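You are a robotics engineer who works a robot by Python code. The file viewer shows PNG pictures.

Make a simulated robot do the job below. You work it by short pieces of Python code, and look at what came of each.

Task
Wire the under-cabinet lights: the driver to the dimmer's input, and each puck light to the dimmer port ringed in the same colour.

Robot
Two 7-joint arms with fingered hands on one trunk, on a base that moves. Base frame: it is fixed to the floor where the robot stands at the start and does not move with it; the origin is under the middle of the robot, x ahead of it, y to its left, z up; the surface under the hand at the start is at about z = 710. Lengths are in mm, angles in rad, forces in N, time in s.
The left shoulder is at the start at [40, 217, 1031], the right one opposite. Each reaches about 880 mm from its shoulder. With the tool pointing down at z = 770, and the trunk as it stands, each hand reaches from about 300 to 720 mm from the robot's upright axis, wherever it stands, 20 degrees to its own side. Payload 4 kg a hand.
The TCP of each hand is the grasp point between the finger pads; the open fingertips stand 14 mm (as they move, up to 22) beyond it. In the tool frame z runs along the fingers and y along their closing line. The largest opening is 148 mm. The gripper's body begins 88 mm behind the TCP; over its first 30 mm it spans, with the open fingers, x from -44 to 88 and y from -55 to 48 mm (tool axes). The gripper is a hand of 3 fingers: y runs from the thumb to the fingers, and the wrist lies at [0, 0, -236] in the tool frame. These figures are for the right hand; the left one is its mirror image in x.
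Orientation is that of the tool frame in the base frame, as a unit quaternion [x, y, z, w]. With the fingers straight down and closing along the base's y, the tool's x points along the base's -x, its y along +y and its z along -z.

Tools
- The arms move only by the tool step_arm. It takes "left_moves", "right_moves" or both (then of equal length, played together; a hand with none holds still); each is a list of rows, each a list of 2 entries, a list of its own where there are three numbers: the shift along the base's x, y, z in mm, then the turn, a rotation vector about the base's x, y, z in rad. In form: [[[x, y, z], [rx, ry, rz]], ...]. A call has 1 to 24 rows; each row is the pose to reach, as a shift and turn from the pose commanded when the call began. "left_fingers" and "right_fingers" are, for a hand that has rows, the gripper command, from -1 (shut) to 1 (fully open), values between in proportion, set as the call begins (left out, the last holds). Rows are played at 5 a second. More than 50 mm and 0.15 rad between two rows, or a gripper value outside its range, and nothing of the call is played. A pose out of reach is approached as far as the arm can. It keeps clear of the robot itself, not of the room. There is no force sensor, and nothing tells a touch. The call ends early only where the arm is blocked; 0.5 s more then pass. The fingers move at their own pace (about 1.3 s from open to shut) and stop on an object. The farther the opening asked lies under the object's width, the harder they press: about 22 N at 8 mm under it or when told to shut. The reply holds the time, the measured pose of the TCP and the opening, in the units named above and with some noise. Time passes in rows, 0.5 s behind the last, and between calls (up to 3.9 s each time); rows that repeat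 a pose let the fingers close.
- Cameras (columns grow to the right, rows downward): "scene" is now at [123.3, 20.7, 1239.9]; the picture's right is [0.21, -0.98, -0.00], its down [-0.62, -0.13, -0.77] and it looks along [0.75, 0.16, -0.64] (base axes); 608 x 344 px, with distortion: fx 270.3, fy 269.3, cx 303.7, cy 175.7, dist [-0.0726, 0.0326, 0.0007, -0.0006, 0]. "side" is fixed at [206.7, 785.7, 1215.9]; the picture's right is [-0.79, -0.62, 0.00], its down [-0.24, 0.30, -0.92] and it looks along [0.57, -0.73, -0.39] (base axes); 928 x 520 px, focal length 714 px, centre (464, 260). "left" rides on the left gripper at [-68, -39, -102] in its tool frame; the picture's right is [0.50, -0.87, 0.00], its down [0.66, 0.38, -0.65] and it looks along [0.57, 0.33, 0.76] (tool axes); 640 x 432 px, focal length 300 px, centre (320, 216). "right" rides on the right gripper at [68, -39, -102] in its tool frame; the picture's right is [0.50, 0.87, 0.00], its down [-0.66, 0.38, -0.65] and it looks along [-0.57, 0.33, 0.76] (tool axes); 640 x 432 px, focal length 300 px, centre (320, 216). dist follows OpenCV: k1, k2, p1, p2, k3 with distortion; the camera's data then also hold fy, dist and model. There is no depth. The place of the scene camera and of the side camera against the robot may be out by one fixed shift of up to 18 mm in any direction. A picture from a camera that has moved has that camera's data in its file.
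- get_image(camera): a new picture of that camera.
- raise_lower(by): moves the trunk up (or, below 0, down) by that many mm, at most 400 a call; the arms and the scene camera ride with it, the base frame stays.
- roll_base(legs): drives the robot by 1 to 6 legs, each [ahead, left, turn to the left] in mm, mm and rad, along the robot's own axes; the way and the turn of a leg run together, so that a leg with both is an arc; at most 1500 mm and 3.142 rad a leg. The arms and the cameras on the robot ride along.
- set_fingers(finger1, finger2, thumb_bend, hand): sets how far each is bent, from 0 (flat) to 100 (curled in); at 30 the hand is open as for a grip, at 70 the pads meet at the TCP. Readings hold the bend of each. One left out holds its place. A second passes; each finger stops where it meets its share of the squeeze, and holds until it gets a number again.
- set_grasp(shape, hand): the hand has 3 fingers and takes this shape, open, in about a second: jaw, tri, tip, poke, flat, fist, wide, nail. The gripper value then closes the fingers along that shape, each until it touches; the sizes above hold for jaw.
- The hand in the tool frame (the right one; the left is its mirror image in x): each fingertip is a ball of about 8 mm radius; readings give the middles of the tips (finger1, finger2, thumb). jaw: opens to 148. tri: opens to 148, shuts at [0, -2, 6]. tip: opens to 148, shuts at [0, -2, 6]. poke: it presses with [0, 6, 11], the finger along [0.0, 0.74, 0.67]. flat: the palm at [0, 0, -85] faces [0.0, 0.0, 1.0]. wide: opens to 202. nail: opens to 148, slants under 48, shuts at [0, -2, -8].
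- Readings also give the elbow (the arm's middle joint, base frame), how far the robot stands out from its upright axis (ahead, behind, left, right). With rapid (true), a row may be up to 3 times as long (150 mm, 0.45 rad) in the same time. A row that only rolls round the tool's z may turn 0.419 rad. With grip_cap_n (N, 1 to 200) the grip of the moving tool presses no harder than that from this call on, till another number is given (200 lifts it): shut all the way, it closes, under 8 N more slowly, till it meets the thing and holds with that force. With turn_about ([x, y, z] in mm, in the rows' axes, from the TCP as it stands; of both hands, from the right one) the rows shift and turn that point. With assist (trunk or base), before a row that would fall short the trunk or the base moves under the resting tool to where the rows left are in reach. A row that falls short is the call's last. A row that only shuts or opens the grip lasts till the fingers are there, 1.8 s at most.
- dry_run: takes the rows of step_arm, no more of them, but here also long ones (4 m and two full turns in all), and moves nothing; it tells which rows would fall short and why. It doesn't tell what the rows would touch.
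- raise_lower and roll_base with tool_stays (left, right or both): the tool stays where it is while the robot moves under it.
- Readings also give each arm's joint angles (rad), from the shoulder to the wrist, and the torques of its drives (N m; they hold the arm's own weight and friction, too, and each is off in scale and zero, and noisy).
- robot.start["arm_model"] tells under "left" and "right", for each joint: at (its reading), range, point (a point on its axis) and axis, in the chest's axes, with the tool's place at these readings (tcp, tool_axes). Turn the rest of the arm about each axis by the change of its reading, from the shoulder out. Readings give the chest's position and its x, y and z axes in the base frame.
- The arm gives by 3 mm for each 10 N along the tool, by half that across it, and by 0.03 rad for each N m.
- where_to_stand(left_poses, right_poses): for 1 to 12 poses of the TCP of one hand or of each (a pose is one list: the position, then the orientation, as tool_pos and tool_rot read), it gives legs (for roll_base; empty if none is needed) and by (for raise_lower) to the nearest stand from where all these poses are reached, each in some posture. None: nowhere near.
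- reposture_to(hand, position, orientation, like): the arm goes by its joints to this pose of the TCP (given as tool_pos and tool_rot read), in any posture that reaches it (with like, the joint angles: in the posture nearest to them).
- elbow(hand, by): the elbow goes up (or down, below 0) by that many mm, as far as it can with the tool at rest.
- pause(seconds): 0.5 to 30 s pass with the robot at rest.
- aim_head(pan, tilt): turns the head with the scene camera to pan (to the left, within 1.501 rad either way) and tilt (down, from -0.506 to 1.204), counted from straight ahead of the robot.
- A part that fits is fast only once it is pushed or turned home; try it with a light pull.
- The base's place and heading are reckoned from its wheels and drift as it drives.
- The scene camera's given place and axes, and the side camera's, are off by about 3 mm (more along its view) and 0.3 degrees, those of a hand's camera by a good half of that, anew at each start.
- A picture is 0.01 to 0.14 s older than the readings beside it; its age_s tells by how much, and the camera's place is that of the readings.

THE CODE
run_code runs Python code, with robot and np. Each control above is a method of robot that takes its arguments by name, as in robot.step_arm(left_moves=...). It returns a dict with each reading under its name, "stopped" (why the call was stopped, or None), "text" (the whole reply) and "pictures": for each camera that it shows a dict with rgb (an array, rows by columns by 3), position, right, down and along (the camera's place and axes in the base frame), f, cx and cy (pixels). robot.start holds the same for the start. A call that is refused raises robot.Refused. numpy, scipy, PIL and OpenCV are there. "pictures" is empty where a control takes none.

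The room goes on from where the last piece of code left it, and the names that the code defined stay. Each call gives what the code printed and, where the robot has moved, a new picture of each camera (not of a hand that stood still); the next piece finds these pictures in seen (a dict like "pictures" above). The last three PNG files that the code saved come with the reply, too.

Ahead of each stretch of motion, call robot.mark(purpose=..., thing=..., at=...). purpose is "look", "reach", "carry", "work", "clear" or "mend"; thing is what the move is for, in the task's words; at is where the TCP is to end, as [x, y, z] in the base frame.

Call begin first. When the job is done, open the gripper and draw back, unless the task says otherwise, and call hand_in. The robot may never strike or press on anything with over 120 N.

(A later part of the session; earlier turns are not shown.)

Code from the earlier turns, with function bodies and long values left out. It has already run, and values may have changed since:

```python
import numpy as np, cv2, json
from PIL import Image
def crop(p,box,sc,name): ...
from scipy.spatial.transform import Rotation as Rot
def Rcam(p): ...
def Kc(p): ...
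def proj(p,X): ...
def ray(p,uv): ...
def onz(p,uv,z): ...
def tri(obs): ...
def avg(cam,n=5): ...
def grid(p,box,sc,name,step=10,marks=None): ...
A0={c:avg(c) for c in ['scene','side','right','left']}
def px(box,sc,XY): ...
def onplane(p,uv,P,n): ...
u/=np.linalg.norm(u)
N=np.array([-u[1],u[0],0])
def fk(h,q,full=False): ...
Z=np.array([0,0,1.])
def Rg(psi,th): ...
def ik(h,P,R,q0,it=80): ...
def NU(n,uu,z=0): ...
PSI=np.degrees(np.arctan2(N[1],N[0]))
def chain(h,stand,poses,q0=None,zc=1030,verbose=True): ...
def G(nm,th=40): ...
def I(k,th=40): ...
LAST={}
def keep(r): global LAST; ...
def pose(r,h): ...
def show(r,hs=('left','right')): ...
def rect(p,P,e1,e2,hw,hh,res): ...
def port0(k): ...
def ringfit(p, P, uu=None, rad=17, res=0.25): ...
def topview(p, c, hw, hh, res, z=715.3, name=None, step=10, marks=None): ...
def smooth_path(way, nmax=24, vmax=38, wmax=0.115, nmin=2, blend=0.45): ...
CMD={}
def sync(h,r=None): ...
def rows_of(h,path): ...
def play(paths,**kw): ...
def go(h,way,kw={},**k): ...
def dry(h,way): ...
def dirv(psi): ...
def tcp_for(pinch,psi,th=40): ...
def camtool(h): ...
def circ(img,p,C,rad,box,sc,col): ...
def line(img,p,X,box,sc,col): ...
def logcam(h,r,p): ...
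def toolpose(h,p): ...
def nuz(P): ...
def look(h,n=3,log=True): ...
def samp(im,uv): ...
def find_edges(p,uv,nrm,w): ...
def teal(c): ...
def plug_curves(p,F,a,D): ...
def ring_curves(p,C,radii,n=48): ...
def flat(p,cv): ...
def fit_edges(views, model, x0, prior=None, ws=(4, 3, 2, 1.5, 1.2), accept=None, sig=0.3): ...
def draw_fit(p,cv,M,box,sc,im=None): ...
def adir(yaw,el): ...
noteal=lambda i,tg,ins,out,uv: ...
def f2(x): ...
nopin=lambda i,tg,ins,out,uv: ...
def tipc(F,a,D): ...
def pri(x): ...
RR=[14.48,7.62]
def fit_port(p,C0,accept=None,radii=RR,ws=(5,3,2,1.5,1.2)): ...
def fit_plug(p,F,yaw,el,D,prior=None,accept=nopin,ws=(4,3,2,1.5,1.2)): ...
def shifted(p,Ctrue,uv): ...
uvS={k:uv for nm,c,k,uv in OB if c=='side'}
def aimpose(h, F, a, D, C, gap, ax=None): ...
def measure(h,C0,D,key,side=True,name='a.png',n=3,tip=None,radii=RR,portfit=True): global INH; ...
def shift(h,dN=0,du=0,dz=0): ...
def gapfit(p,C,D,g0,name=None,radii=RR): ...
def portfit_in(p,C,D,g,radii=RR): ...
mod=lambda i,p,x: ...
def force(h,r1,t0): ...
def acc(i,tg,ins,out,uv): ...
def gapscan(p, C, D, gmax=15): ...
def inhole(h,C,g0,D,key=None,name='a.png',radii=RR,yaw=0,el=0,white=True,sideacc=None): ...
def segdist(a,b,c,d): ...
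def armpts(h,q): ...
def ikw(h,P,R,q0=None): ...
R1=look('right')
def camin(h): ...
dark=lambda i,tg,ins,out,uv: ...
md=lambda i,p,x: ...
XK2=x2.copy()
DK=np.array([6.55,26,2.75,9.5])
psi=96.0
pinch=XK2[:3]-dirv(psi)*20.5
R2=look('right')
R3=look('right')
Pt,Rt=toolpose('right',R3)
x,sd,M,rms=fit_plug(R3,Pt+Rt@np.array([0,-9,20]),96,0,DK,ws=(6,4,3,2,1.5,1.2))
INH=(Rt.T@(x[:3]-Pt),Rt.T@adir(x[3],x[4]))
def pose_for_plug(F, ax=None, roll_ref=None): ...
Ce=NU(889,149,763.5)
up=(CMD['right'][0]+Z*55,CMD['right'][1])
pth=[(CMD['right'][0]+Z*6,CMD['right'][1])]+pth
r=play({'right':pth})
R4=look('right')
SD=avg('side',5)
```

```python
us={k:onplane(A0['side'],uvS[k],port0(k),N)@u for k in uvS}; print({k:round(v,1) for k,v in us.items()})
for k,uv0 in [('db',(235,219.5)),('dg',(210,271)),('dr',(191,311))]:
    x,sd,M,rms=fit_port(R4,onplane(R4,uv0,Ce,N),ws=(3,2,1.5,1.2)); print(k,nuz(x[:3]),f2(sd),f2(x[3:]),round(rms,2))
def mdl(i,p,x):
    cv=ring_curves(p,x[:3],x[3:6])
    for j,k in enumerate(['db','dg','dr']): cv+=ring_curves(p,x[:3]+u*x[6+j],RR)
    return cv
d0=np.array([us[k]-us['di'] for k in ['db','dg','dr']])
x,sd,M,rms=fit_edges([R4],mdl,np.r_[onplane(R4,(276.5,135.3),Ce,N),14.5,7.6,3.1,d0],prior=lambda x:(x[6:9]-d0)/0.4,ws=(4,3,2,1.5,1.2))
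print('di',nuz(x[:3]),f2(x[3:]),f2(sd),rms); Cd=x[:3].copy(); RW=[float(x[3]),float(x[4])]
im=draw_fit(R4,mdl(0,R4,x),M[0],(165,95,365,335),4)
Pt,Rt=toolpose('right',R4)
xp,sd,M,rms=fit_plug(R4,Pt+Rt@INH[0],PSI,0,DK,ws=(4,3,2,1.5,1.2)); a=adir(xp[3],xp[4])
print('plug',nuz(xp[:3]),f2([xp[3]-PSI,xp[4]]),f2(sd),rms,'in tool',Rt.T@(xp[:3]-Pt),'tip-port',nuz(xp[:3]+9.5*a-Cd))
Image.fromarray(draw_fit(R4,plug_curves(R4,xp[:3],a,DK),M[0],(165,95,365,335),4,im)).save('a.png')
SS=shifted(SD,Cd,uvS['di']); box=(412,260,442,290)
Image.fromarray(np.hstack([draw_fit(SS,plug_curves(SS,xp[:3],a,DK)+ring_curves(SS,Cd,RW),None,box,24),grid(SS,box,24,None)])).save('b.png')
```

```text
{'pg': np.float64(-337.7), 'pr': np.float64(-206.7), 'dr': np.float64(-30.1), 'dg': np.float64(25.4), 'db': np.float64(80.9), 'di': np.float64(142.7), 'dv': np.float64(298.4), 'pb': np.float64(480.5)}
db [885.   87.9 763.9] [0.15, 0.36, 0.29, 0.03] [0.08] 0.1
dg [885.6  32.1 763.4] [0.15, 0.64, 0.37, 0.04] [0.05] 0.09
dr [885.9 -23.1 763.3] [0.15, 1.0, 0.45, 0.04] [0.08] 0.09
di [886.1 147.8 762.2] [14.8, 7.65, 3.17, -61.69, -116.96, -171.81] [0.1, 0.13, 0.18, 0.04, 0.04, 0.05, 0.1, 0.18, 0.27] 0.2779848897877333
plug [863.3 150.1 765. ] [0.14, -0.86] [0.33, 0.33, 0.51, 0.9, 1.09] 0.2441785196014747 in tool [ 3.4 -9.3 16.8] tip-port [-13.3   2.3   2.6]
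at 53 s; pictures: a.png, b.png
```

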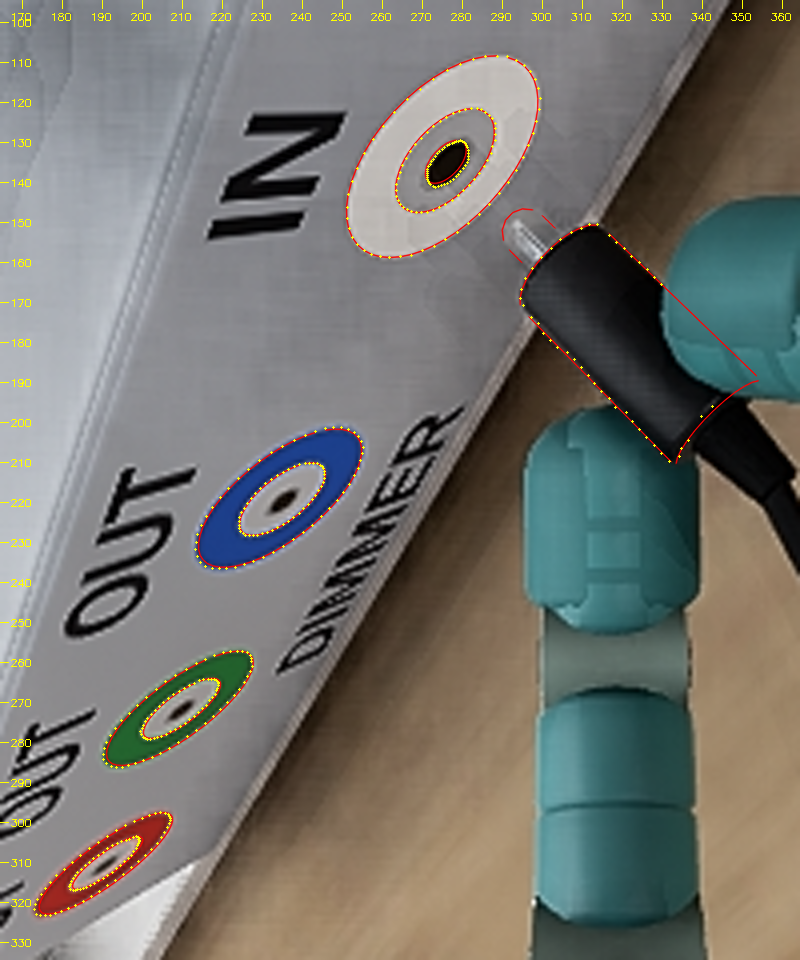

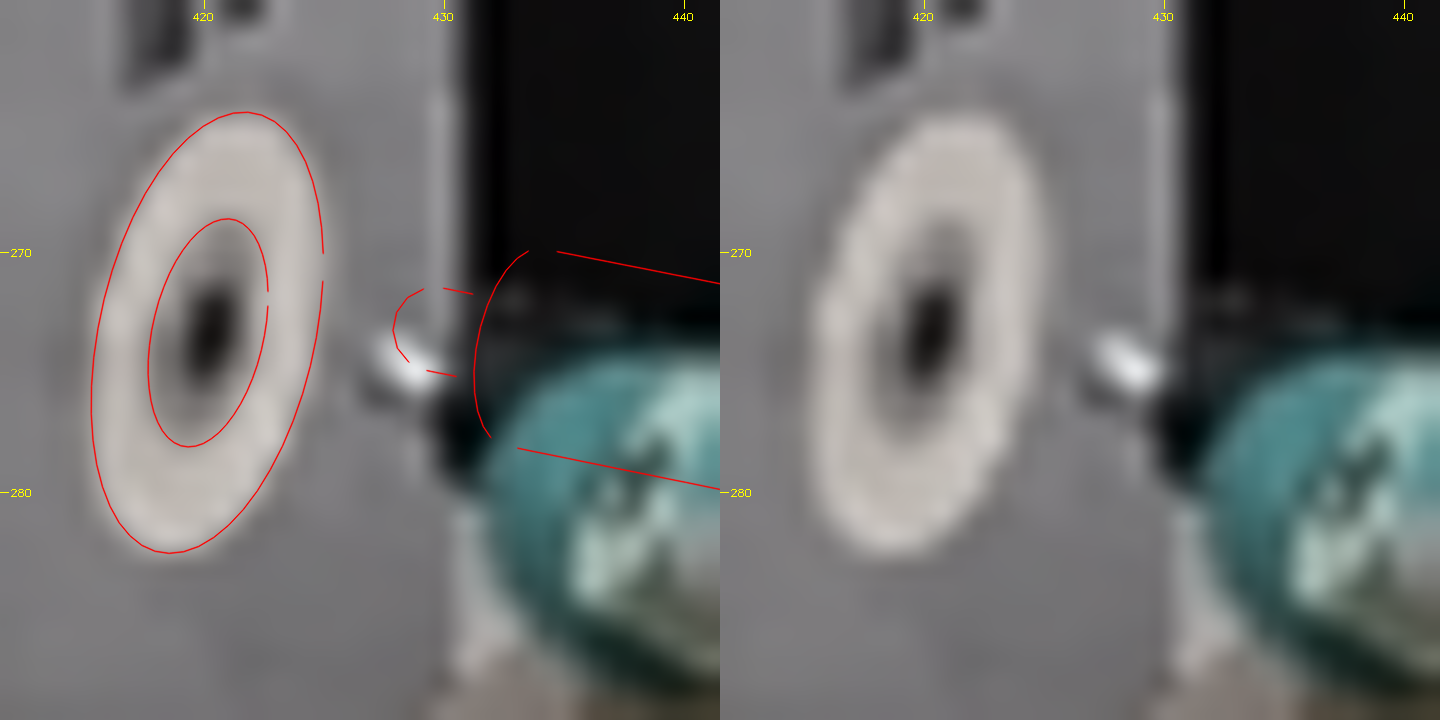

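```python
x,sd,M,rms=fit_port(R4,Cd); print(nuz(x[:3]),f2(sd),f2(x[3:]),rms); Cd=x[:3].copy()
print('tip-port',nuz(xp[:3]+9.5*a-Cd))
SS=shifted(SD,Cd,uvS['di']); box=(412,260,442,290)
Image.fromarray(np.hstack([draw_fit(SS,plug_curves(SS,xp[:3],a,DK)+ring_curves(SS,Cd,RR),None,box,24),grid(SS,box,24,None)])).save('b.png')
```

```text
[884.6 149.1 764.1] [0.13, 0.15, 0.21, 0.02] [0.08] 0.09727124573846428
tip-port [-11.8   1.1   0.7]
at 53 s; pictures: b.png
```

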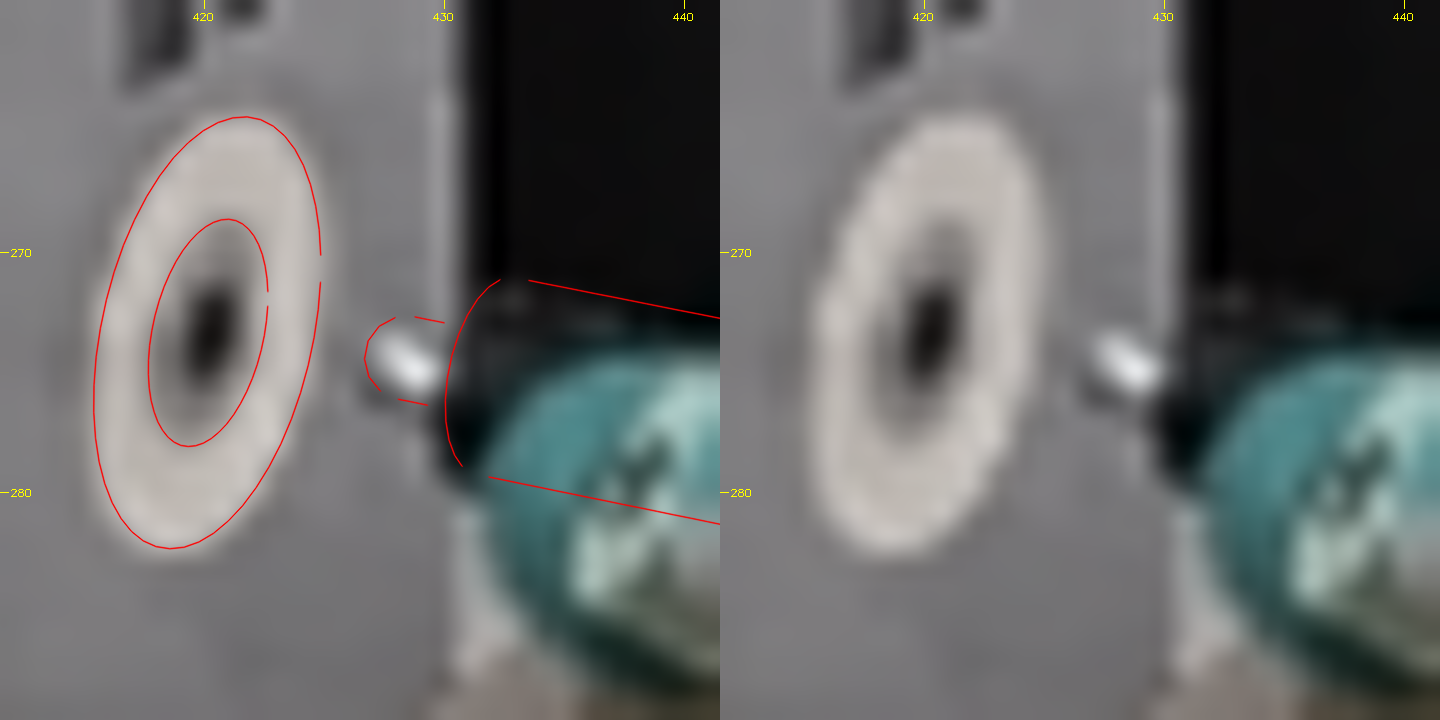

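```python
DK=np.array([6.59,26,2.75,9.5])
robot.mark(purpose='work',thing="black plug into the dimmer's input",at=shift('right',21,-0.8,0)[0].tolist())
T0=LAST['right_joint torques']
r=go('right',[shift('right',5,-0.8,0),shift('right',15.5,-0.8,0)],vmax=4.5); show(r,['right']); print(force('right',r,T0))
p,Cd2,x=inhole('right',Cd,6,DK,None,white=False)
```

```text
right at [871.3  10.8 771.1] NUz [859.1 146.  771.1] err NUz [-1.6  0.8 -0. ] rot mrad [ 2.7  4.  -0.4] t 54.6
t 54.6 stopped None
right [871.3, 10.8, 771.1] [0.713, -0.611, 0.223, -0.263] w 68.8 bend [67.0, 67.0, 37.0] 
   tips [[12.8, 7.0, 6.4], [-11.4, 5.4, 4.7], [0.1, -76.1, 5.6]] 
   q [1.504, 0.368, -1.721, 1.44, -2.683, 1.337, 0.956] elbow [604.5, -268.9, 1005.4]
(array([ 3.4, -1. , -0.6]), array([ 0.5, -0.8,  0.1, -0.8,  0.2,  0. , -0.1]))
right tcp(cam) [858.9 145.  770.4] err [-1.8 -0.2 -0.7] rot mrad NUz [ 3.1 -3.5 -1. ] pinch [856.4 145.  760.4]
 port [884.5 149.1 764.4] [0.1, 0.14, 0.2] rms 0.16
 face-port [-4.89, -0.46, -0.5] yaw -2.9 el 5.5 [0.27, 0.17, 0.24, 1.18, 1.71] rms 0.23 | tips rel rim [ 4.  -1.7  0.7]
at 55 s; pictures: scene, right, side, a.png
```

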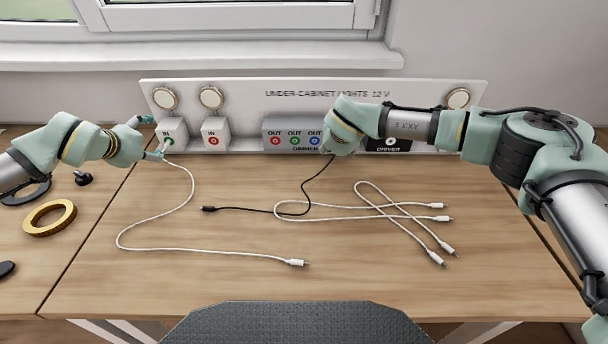

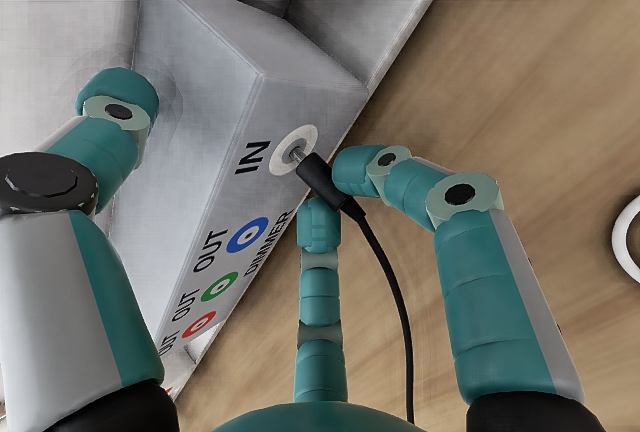

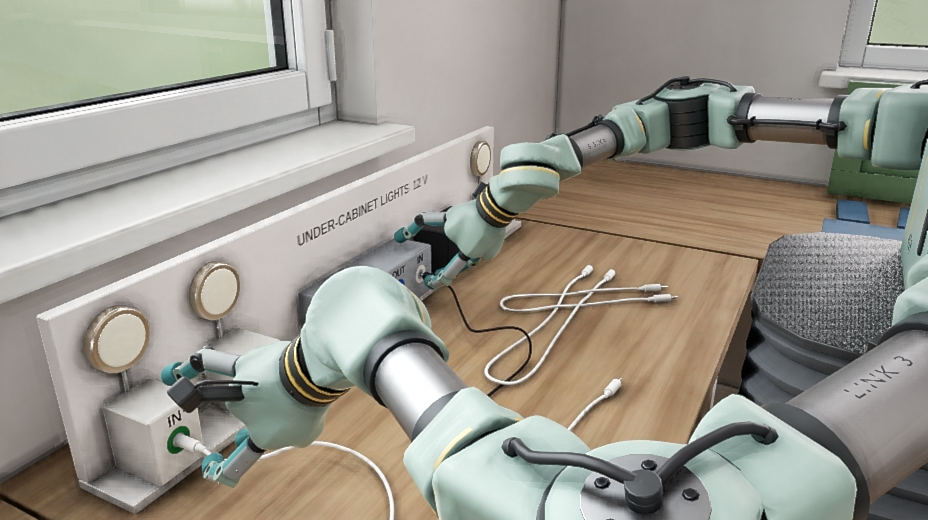

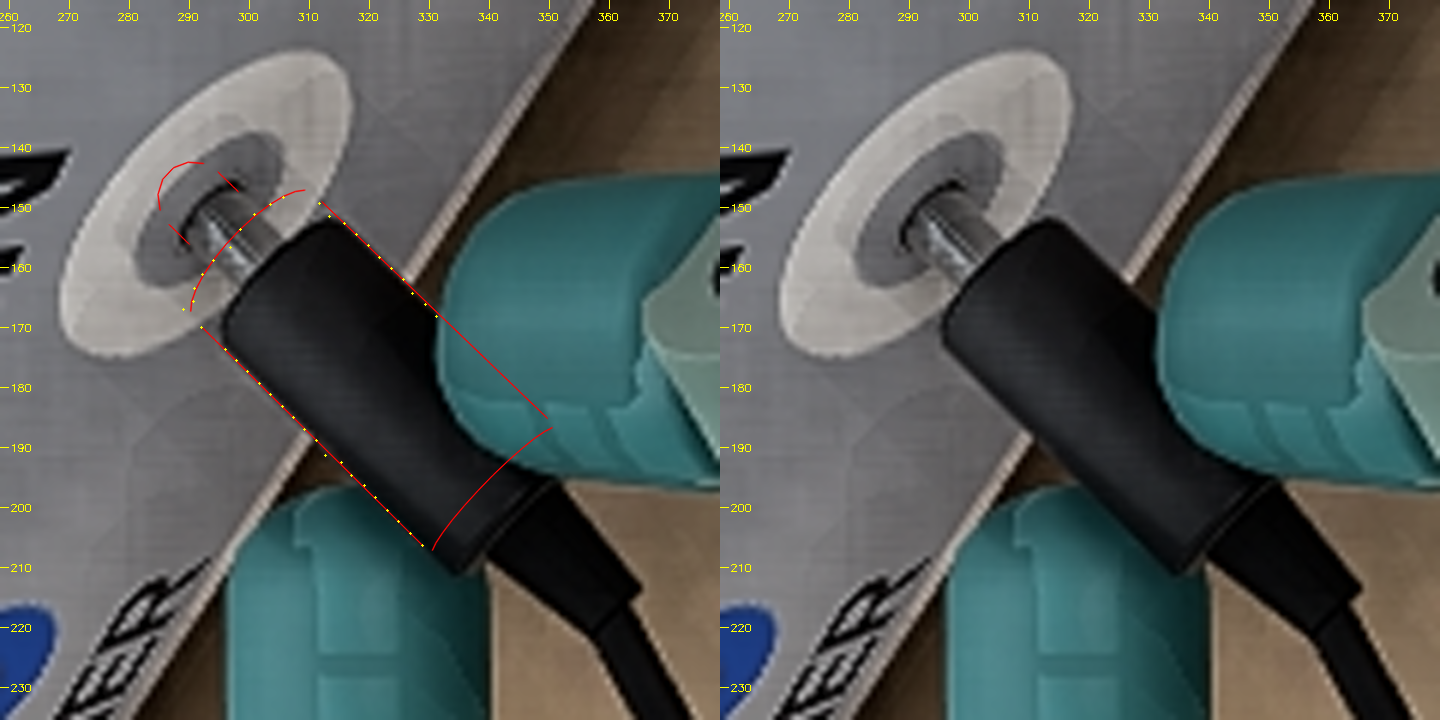

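```python
def inhole(h,C,g0,D,key=None,name='a.png',radii=RR,yaw=0,el=0,white=True,grange=(0,15)):
    p=look(h,4); Pt,Rt=toolpose(h,p); Cn=portfit_in(p,C,D,g0,radii); im=p['rgb'].astype(np.float32); sg=1 if white else -1
    gs=np.arange(grange[0],grange[1],0.2); sc=[]
    for g in gs:
        cv=[c for c in plug_curves(p,Cn-g*N,N,D) if c[0]=='front'][0]; X=cv[1]
        i_=samp(im,proj(p,X-0.7*N)[None])[0]; o_=samp(im,proj(p,X+0.7*N)[None])[0]; d_=samp(im,proj(p,X-3*N)[None])[0]
        okc=(np.ptp(d_,axis=1)<25)&((d_.mean(1)>110) if white else (d_.mean(1)<75))
        sc.append(np.mean(np.clip(sg*(i_.mean(1)-o_.mean(1)),-40,70)*okc))
    g0=gs[int(np.argmax(sc))]; print(' scan gap %.1f score %.0f'%(g0,max(sc)))
    vs=[p]
    if key: vs.append(shifted(avg('side',6),Cn,uvS[key]))
    md=lambda i,p,x:plug_curves(p,x[:3],adir(x[3],x[4]),D)
    def acc(i,tg,ins,out,uv):
        ok=nopin(i,tg,ins,out,uv)&(tg!='rear')
        return ok&((ins.mean(1)>out.mean(1)-5) if white else ((ins.mean(1)<80)&(out.mean(1)>ins.mean(1)+8)))
    x,sd,M,rms=fit_edges(vs,md,np.r_[Cn-g0*adir(PSI+yaw,el),PSI+yaw,el],accept=acc,ws=(3,2,1.5,1.2),prior=lambda x:(lambda a:np.r_[(x[:3]+a*((Cn-x[:3])@N)/(a@N)-Cn)/0.3,(x[3]-PSI-yaw)/3,(x[4]-el)/3])(adir(x[3],x[4])))
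    a=adir(x[3],x[4]); tm=Pt+Rt@np.mean(LAST[h+'_fingertips'][:2],0)
    print(' face-port',f2(nuz(x[:3]-Cn)),'yaw %.1f el %.1f'%(x[3]-PSI,x[4]),f2(sd),'rms %.2f'%rms,'| tips rel rim',nuz(tm-(x[:3]-D[1]*a)),'| F in tool',Rt.T@(x[:3]-Pt))
    c=proj(p,x[:3]-12*a).round().astype(int); box=(c[0]-60,c[1]-60,c[0]+60,c[1]+60)
    ims=[draw_fit(p,md(0,p,x),M[0],box,6)]
    if key:
        c=proj(vs[1],x[:3]-12*a).round().astype(int); b2=(c[0]-20,c[1]-20,c[0]+20,c[1]+20); ims.append(draw_fit(vs[1],md(1,vs[1],x),M[1],b2,18))
    else: ims.append(grid(p,box,6,None))
    Image.fromarray(np.hstack(ims)).save(name)
    return p,Cn,x
p,Cd2,x=inhole('right',Cd,8,DK,'di',white=False)
```

```text
right tcp(cam) [859.  145.  770.5] err [-1.7 -0.2 -0.6] rot mrad NUz [ 3.2 -3.4 -0.9] pinch [856.5 144.9 760.5]
 port [884.3 149.2 764.5] [0.1, 0.14, 0.2] rms 0.16
 scan gap 8.6 score 64
 face-port [-7.86, -0.72, -0.9] yaw -2.4 el 4.4 [0.11, 0.1, 0.15, 0.6, 0.88] rms 0.18 | tips rel rim [ 7.3 -1.7  0.6] | F in tool [ 3.  -8.9 16.6]
at 60 s; pictures: a.png
```

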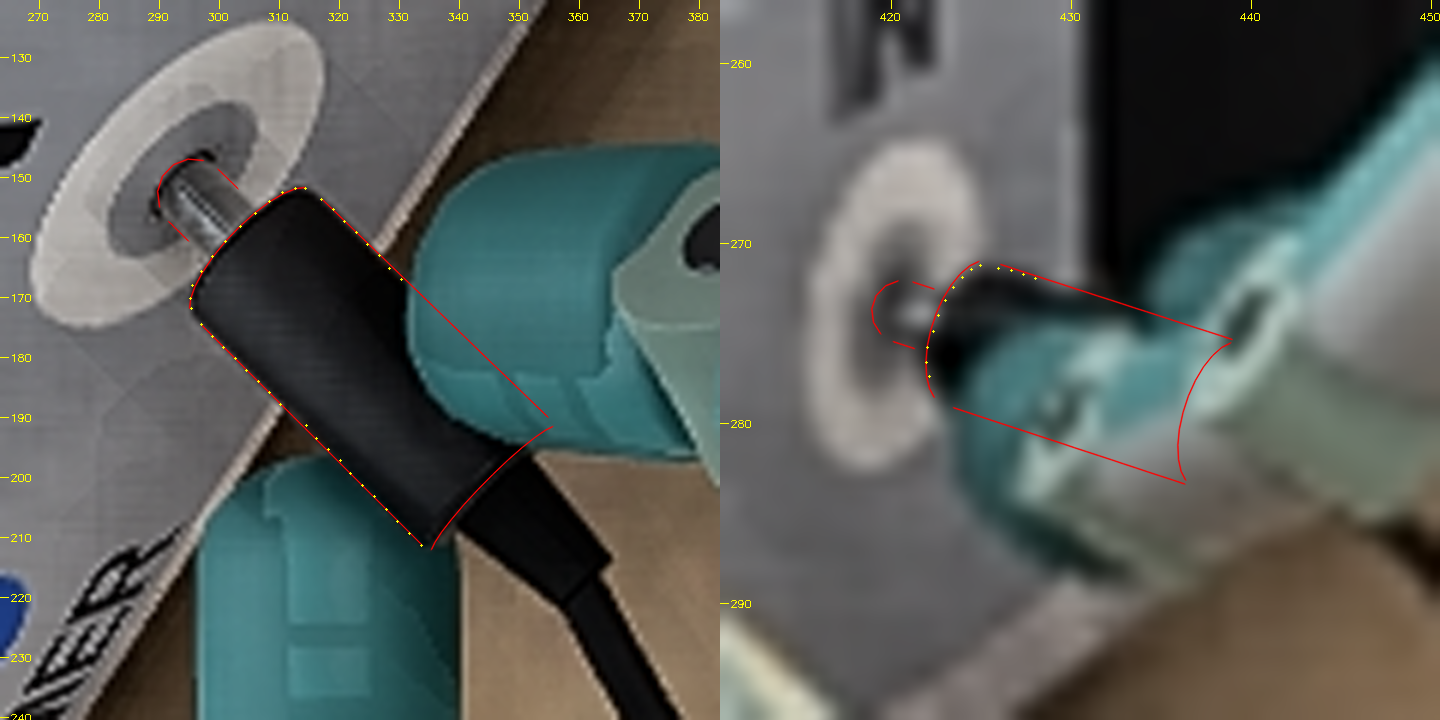

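```python
def wiggle(h,adv,du=0,dz=0,rad=1.4,n=8,turns=1.0,a0=np.pi/2):
    P0,R0=CMD[h]; path=[]
    for k in range(n):
        an=a0+2*np.pi*turns*k/n
        path.append((P0+NU(adv*k/n,du+rad*np.cos(an),dz+rad*np.sin(an)),R0))
    path.append((P0+NU(adv,du,dz),R0))
    r=play({h:path}); print(' tips',r[h+'_fingertips'][:2],'force',force(h,r,T0)[0]); return r
r=wiggle('right',5.5,0.6,1.3,rad=1.2,n=6,a0=1.1)
p,Cd2,x=inhole('right',Cd2,5,DK,'di',white=False)
```

```text
right at [876.6  12.9 772.6] NUz [864.6 144.9 772.6] err NUz [-1.6 -1.   0.2] rot mrad [ 0.   3.8 -1.4] t 63.0
 tips [[11.5, 7.7, 5.4], [-11.4, 5.4, 4.7]] force [ 4.1 -1.4 -1.2]
right tcp(cam) [864.7 145.5 771.5] err [-1.5 -0.4 -0.9] rot mrad NUz [ 2.5 -4.2 -1. ] pinch [862.2 145.4 761.5]
 port [884.5 149.4 764. ] [0.1, 0.14, 0.21] rms 0.18
 scan gap 8.0 score 65
 face-port [-7.18, -0.45, -0.88] yaw -2.1 el 6.4 [0.2, 0.2, 0.27, 0.84, 1.24] rms 0.26 | tips rel rim [11.5 -2.6  3.2] | F in tool [ 3.2 -4.2 14.6]
at 63 s; pictures: scene, right, side, a.png
```

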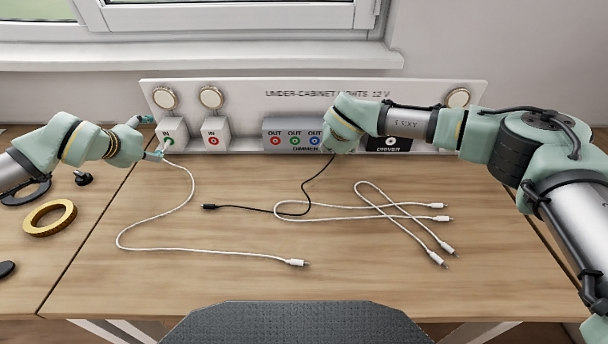

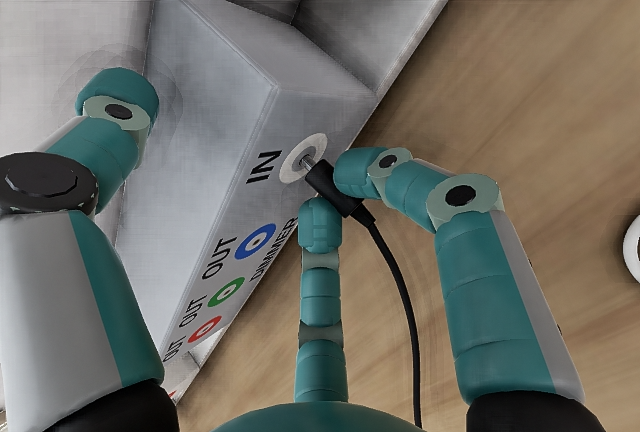

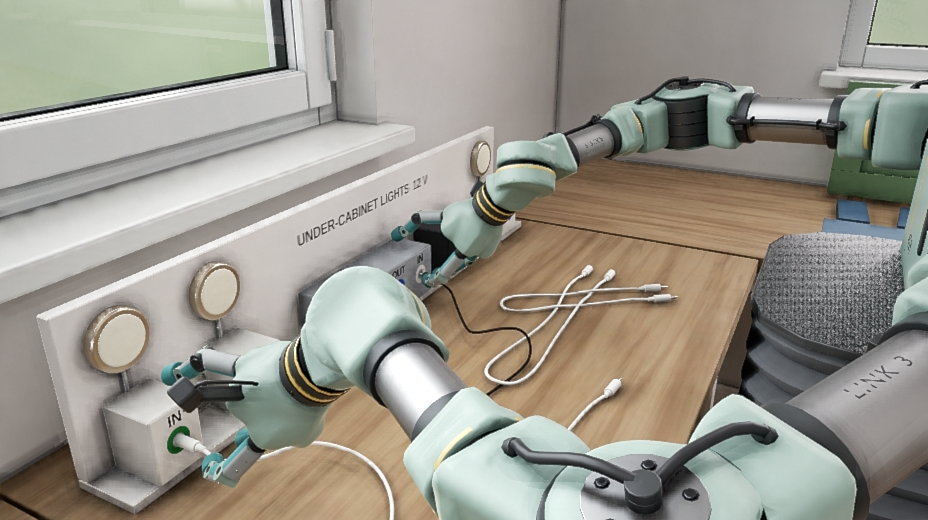

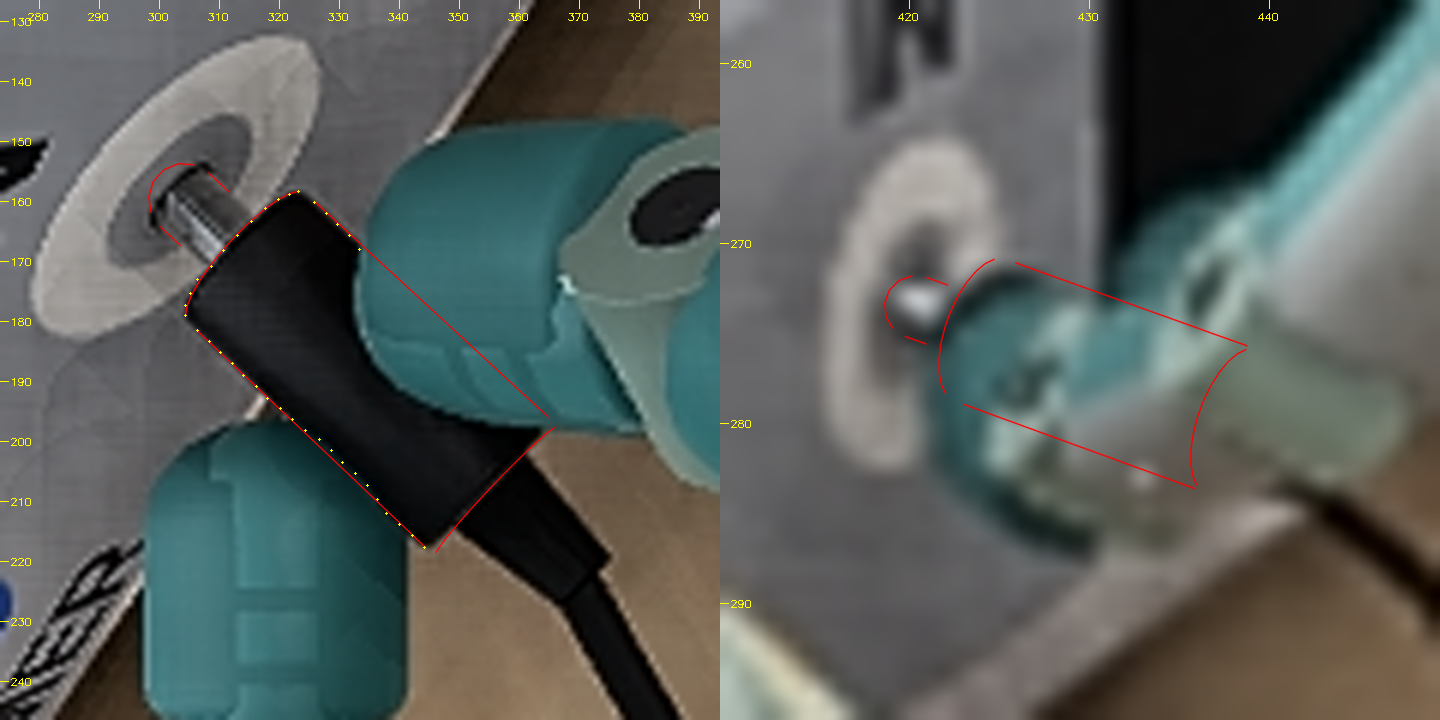

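```python
def fcol(p):
    im=p['rgb'].astype(float); row=im[232:246,280:365].mean(0); t=(row[:,1]-row[:,0])>14; i=np.where(t)[0]
    return 280+(i[0]+i[-1])/2
print('col before',fcol(p))
r=keep(robot.set_fingers(finger1=90,finger2=90,hand='right')); show(r,['right']); print(force('right',r,T0)[0])
p,Cd2,x=inhole('right',Cd2,7,DK,'di',white=False); print('col',fcol(p))
```

```text
col before 319.0
t 63.9 stopped None
right [876.0, 13.5, 770.4] [0.713, -0.611, 0.223, -0.262] w 66.2 bend [69.0, 69.0, 37.0] 
   tips [[10.4, 5.0, 4.2], [-12.1, 4.5, 4.2], [0.1, -76.1, 5.6]] 
   q [1.503, 0.358, -1.716, 1.41, -2.669, 1.325, 0.939] elbow [605.3, -258.2, 1005.8]
[ 4.1 -0.4  0.1]
right tcp(cam) [864.4 144.8 770.9] err [-1.8 -1.  -1.5] rot mrad NUz [ 2.6 -5.5 -0.6] pinch [861.9 144.7 760.9]
 port [884.2 149.5 763.8] [0.09, 0.14, 0.21] rms 0.16
 scan gap 7.8 score 53
 face-port [-7.36, -0.57, -0.52] yaw -3.0 el 4.4 [0.24, 0.23, 0.3, 0.95, 1.42] rms 0.24 | tips rel rim [12.6 -3.6  3.3] | F in tool [ 3.8 -4.6 13.9]
col 315.0
at 64 s; pictures: scene, right, side, a.png
```

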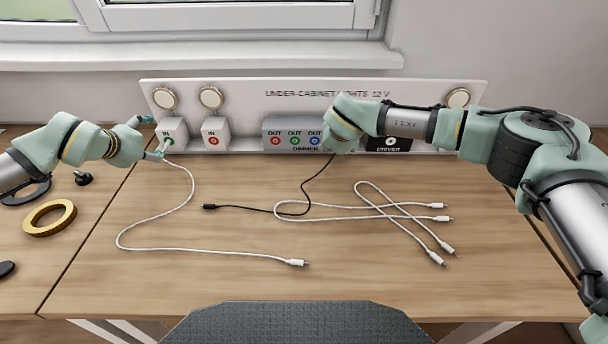

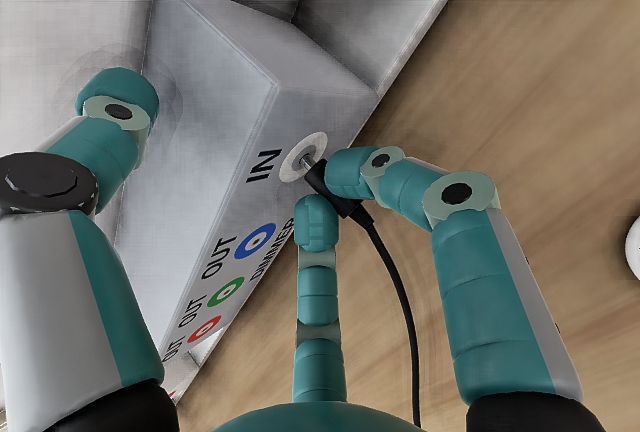

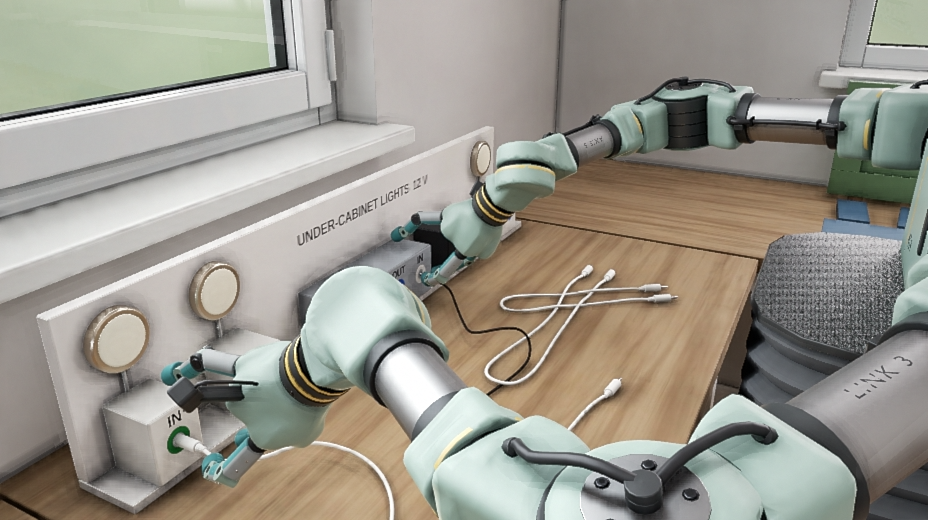

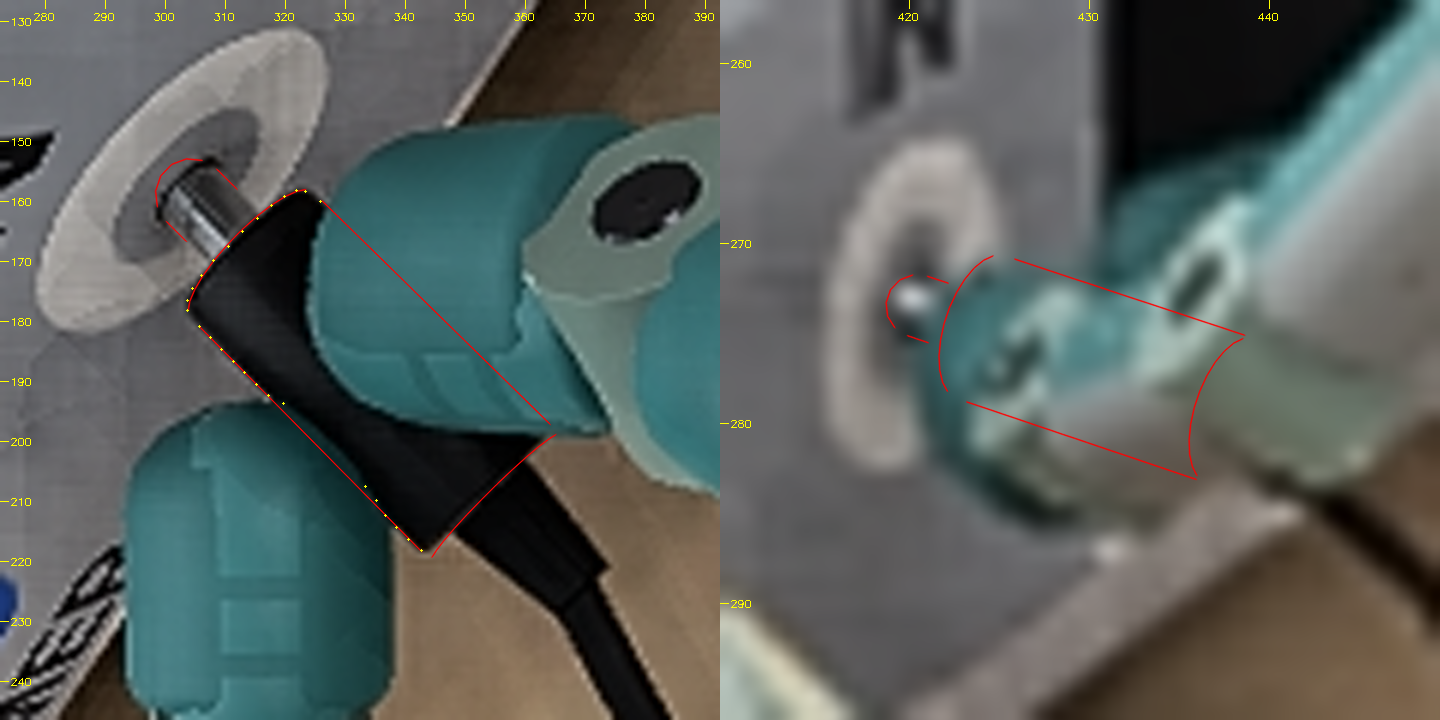

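```python
r=wiggle('right',4.5,0.5,0.4,rad=0.9,n=5,a0=1.1)
p,Cd2,x=inhole('right',Cd2,5,DK,None,white=False); print('col',fcol(p))
```

```text
right at [879.   12.5 772.2] NUz [866.9 145.7 772.2] err NUz [-3.8 -0.6 -0.6] rot mrad [ 2.7  9.8 -1.7] t 65.5
 tips [[10.2, 6.1, 3.4], [-12.1, 4.5, 4.2]] force [ 8.3 -0.5 -1.3]
right tcp(cam) [868.7 144.9 772.6] err [-2.  -1.5 -0.2] rot mrad NUz [ 4.6 -7.6 -1.2] pinch [866.2 144.7 762.6]
 port [884.8 150.1 765. ] [0.13, 0.22, 0.3] rms 0.37
 scan gap 7.4 score 32
 face-port [-7.09, -1.01, -0.2] yaw -3.0 el 4.7 [0.27, 0.25, 0.31, 1.09, 1.64] rms 0.28 | tips rel rim [15.3 -3.9  3.6] | F in tool [ 4.  -2.  11.8]
col 315.5
at 65 s; pictures: scene, right, side, a.png
```

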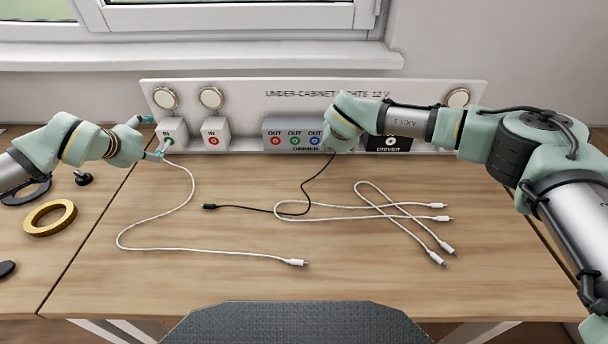

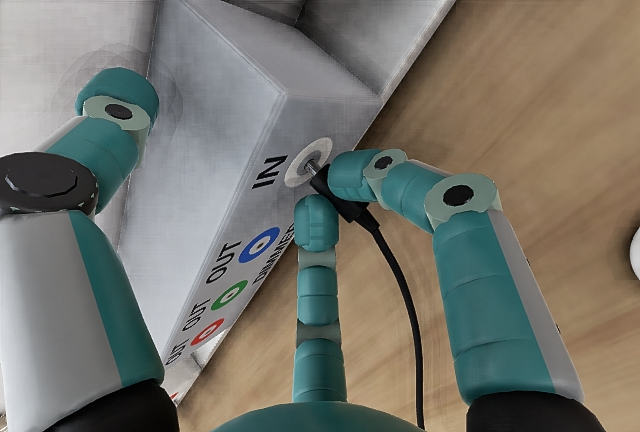

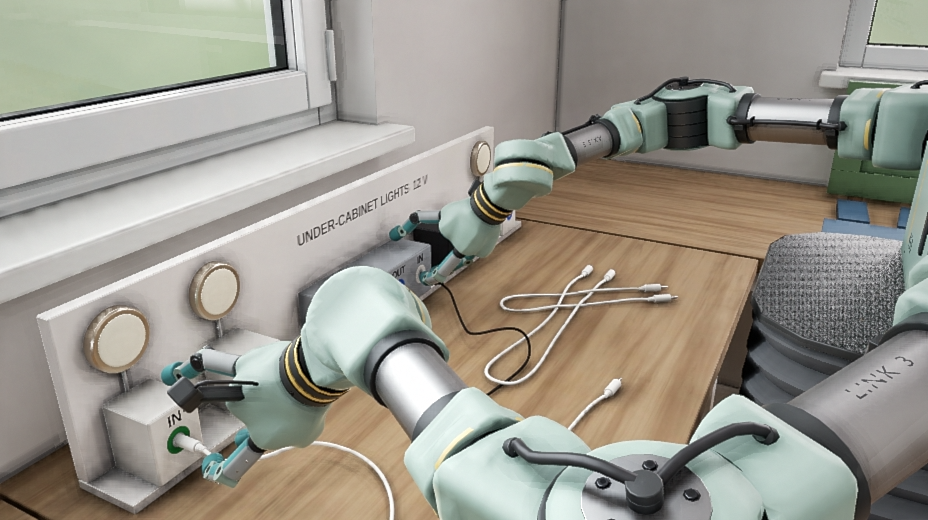

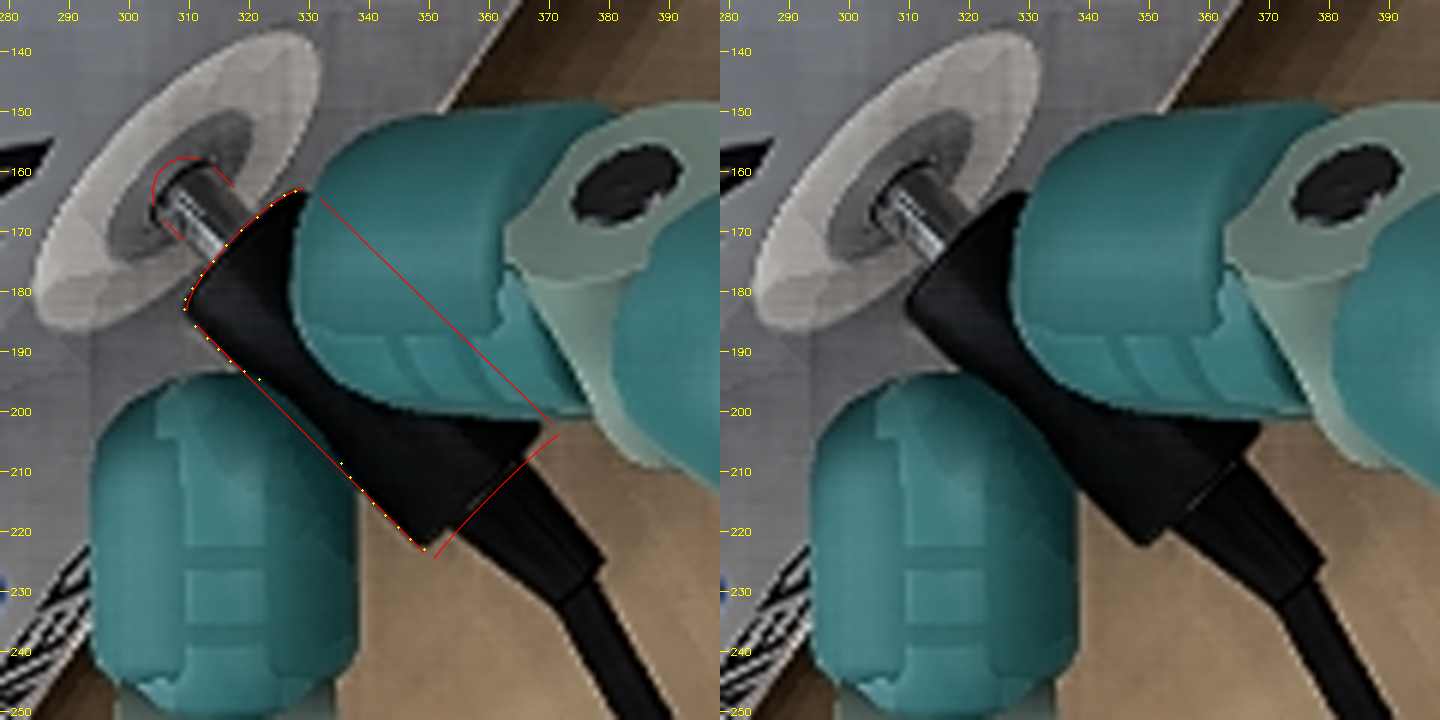

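```python
p=avg('right',10)
x,sd,M,rms=fit_edges([p],lambda i,p,x:ring_curves(p,x[:3],RR),Cd2,prior=lambda x:(x-Cd2)/0.7,ws=(3,2,1.5,1.2),accept=lambda i,tg,ins,out,uv:(np.minimum(ins.mean(1),out.mean(1))>60)&~teal(ins)&~teal(out)&((uv[:,0]+uv[:,1]<478)|(np.abs(uv[:,0]-uv[:,1]-145)>22)))
print(nuz(x),rms); Cq=x.copy()
box=(292,146,328,182); q=dict(p); q['rgb']=(255*(p['rgb']/255.)**0.5).astype(np.uint8)
im=draw_fit(q,ring_curves(p,Cq,RR),M[0],box,22); im=draw_fit(q,ring_curves(p,Cq-0.25*N,[2.75,3.17]),None,box,22,im)
Image.fromarray(np.hstack([im,grid(q,box,22,None)])).save('a.png')
```

```text
[885.5 148.9 764.8] 0.18026225531023196
at 65 s; pictures: a.png
```

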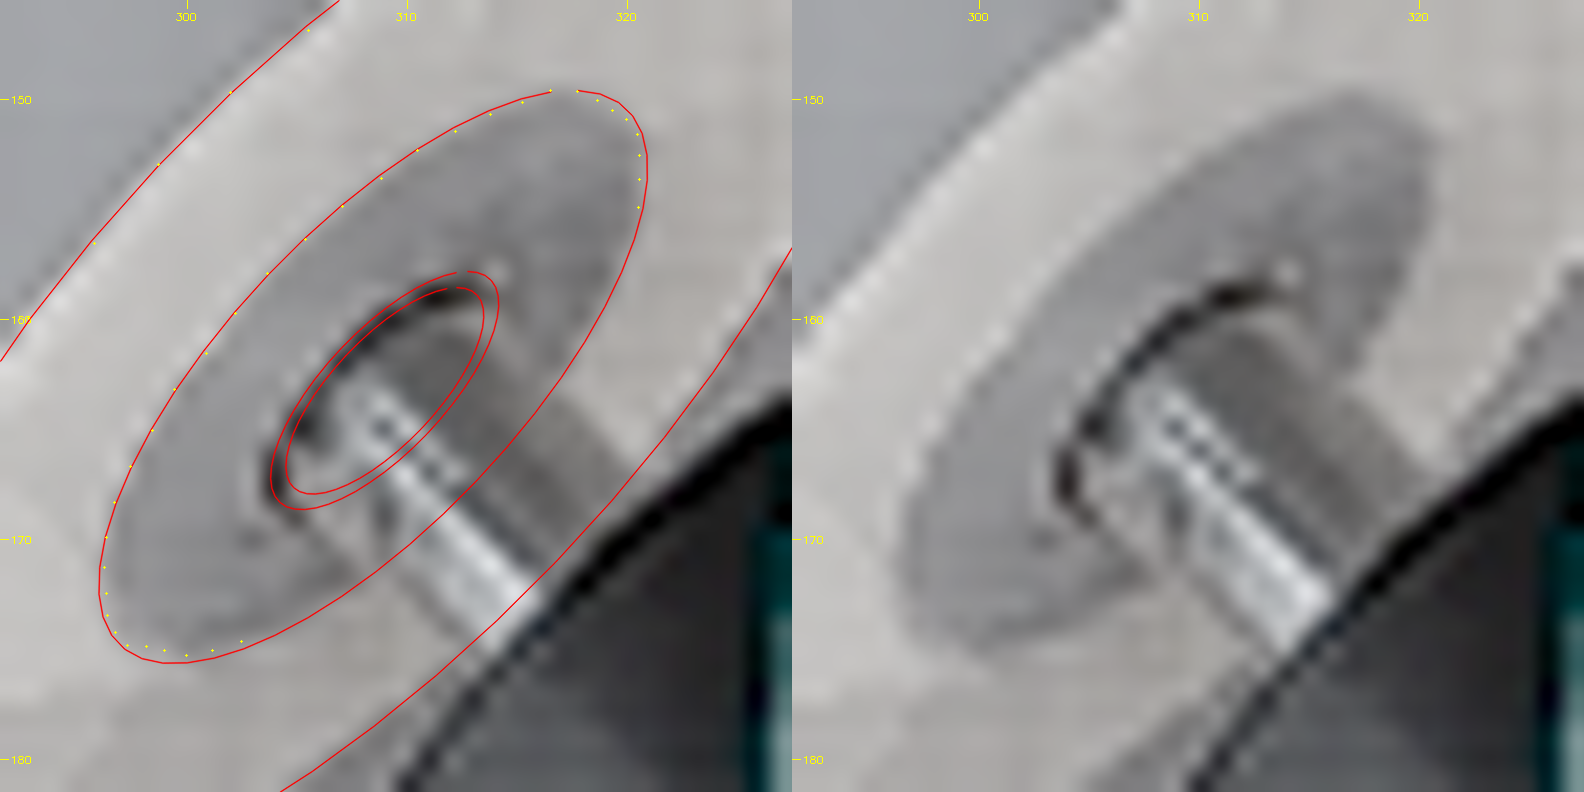

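```python
LC=avg('left',10); SD=avg('side',10)
Cl=Cq+NU(3.5,0,0)
print(proj(LC,Cl),proj(LC,Cl-40*N))
c=proj(LC,Cl-20*N).round().astype(int); box=(c[0]-45,min(c[1]-45,432-90),c[0]+45,min(c[1]+45,432))
im1=draw_fit(LC,plug_curves(LC,Cl-7.2*N,N,DK),None,box,8)
SS=shifted(SD,Cq,uvS['di']); b2=(410,255,470,315)
im2=draw_fit(SS,plug_curves(SS,Cq-7.2*N,N,DK)+[('c',Cq-np.linspace(33,43,5)[:,None]*N,None)],None,b2,12)
Image.fromarray(np.hstack([im1,im2])).save('a.png')
```

```text
[496.  382.9] [485.2 407.7]
at 65 s; pictures: a.png
```

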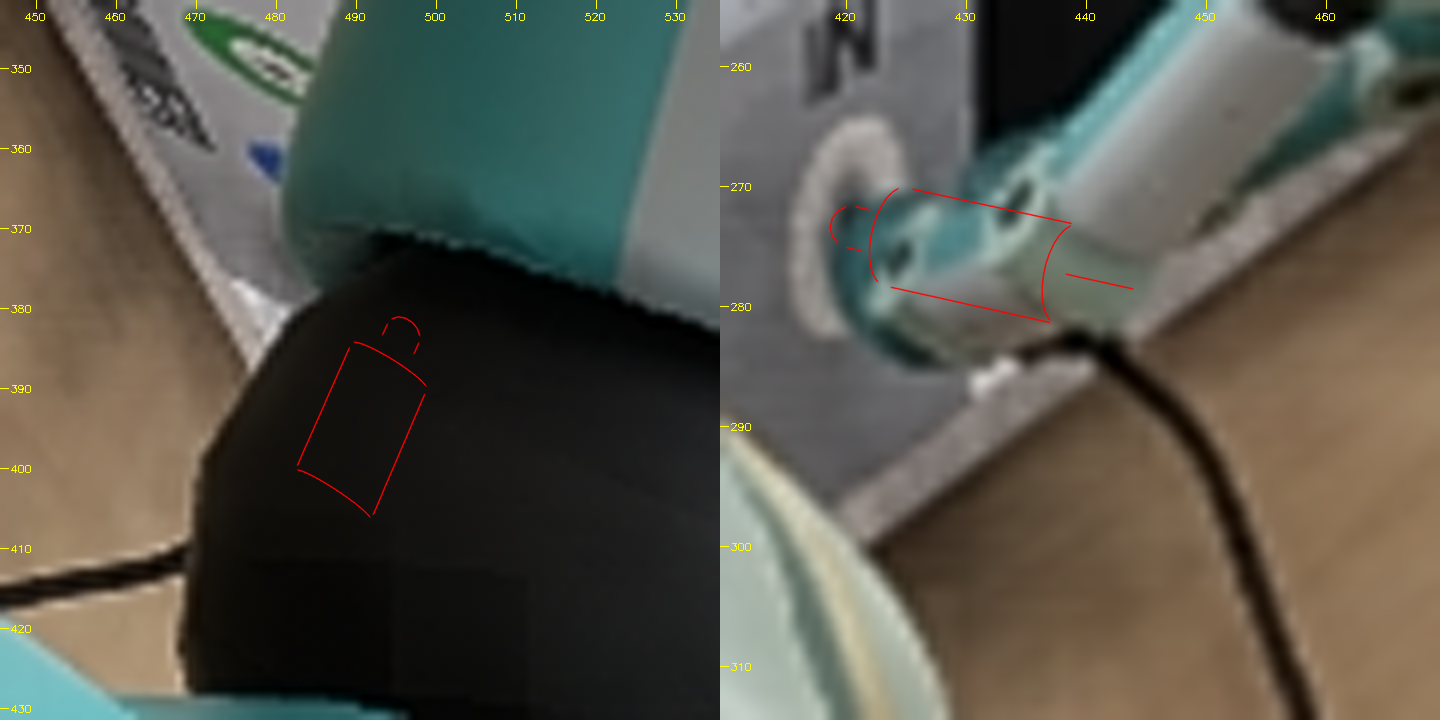

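```python
E,res=tri([(p,(375.2,228.6)),(SS,(441.5,283.8))]); print('relief end - port',nuz(E-Cq),res)
md=lambda i,p,x:plug_curves(p,x[:3],adir(x[3],x[4]),DK)
acc=lambda i,tg,ins,out,uv:nopin(i,tg,ins,out,uv)&(tg!='rear')&(ins.mean(1)<80)&(out.mean(1)>ins.mean(1)+8)
def pr(x):
    a=adir(x[3],x[4]); Ee=x[:3]-36*a
    return np.r_[(x[:3]+a*((Cq-x[:3])@N)/(a@N)-Cq)/0.6,(proj(SS,Ee)-(441.5,283.8))/0.7,(proj(p,Ee)-(375.2,228.6))/0.7]
x,sd,M,rms=fit_edges([p],md,np.r_[Cq+NU(-7.2,-1.3,-1.5),PSI-6,9],accept=acc,prior=pr,ws=(3,2,1.5,1.2)); a=adir(x[3],x[4])
Pt,Rt=toolpose('right',p); tm=Pt+Rt@np.mean(LAST['right_fingertips'][:2],0); s=(tm-x[:3])@a
print(nuz(x[:3]-Cq),x[3]-PSI,x[4],f2(sd),rms,'axis at pinch',nuz(x[:3]+s*a-Cq),'tips',nuz(tm-Cq))
Image.fromarray(np.hstack([draw_fit(p,md(0,p,x),M[0],(280,130,400,250),6),draw_fit(SS,md(0,SS,x)+[('c',x[:3]-np.linspace(26,36,5)[:,None]*a,None)],None,b2,12)])).save('a.png')
```

```text
relief end - port [-41.4  -4.6  -7.5] [array([-0.4, -0.1]), array([0.1, 0. ])]
[-6.5 -0.9 -1.5] -6.1336052209985485 9.808479276154005 [0.14, 0.28, 0.4, 0.64, 0.94] 0.21236713768295754 axis at pinch [-17.8  -2.1  -3.4] tips [-18.4  -5.1   1.5]
at 65 s; pictures: a.png
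```

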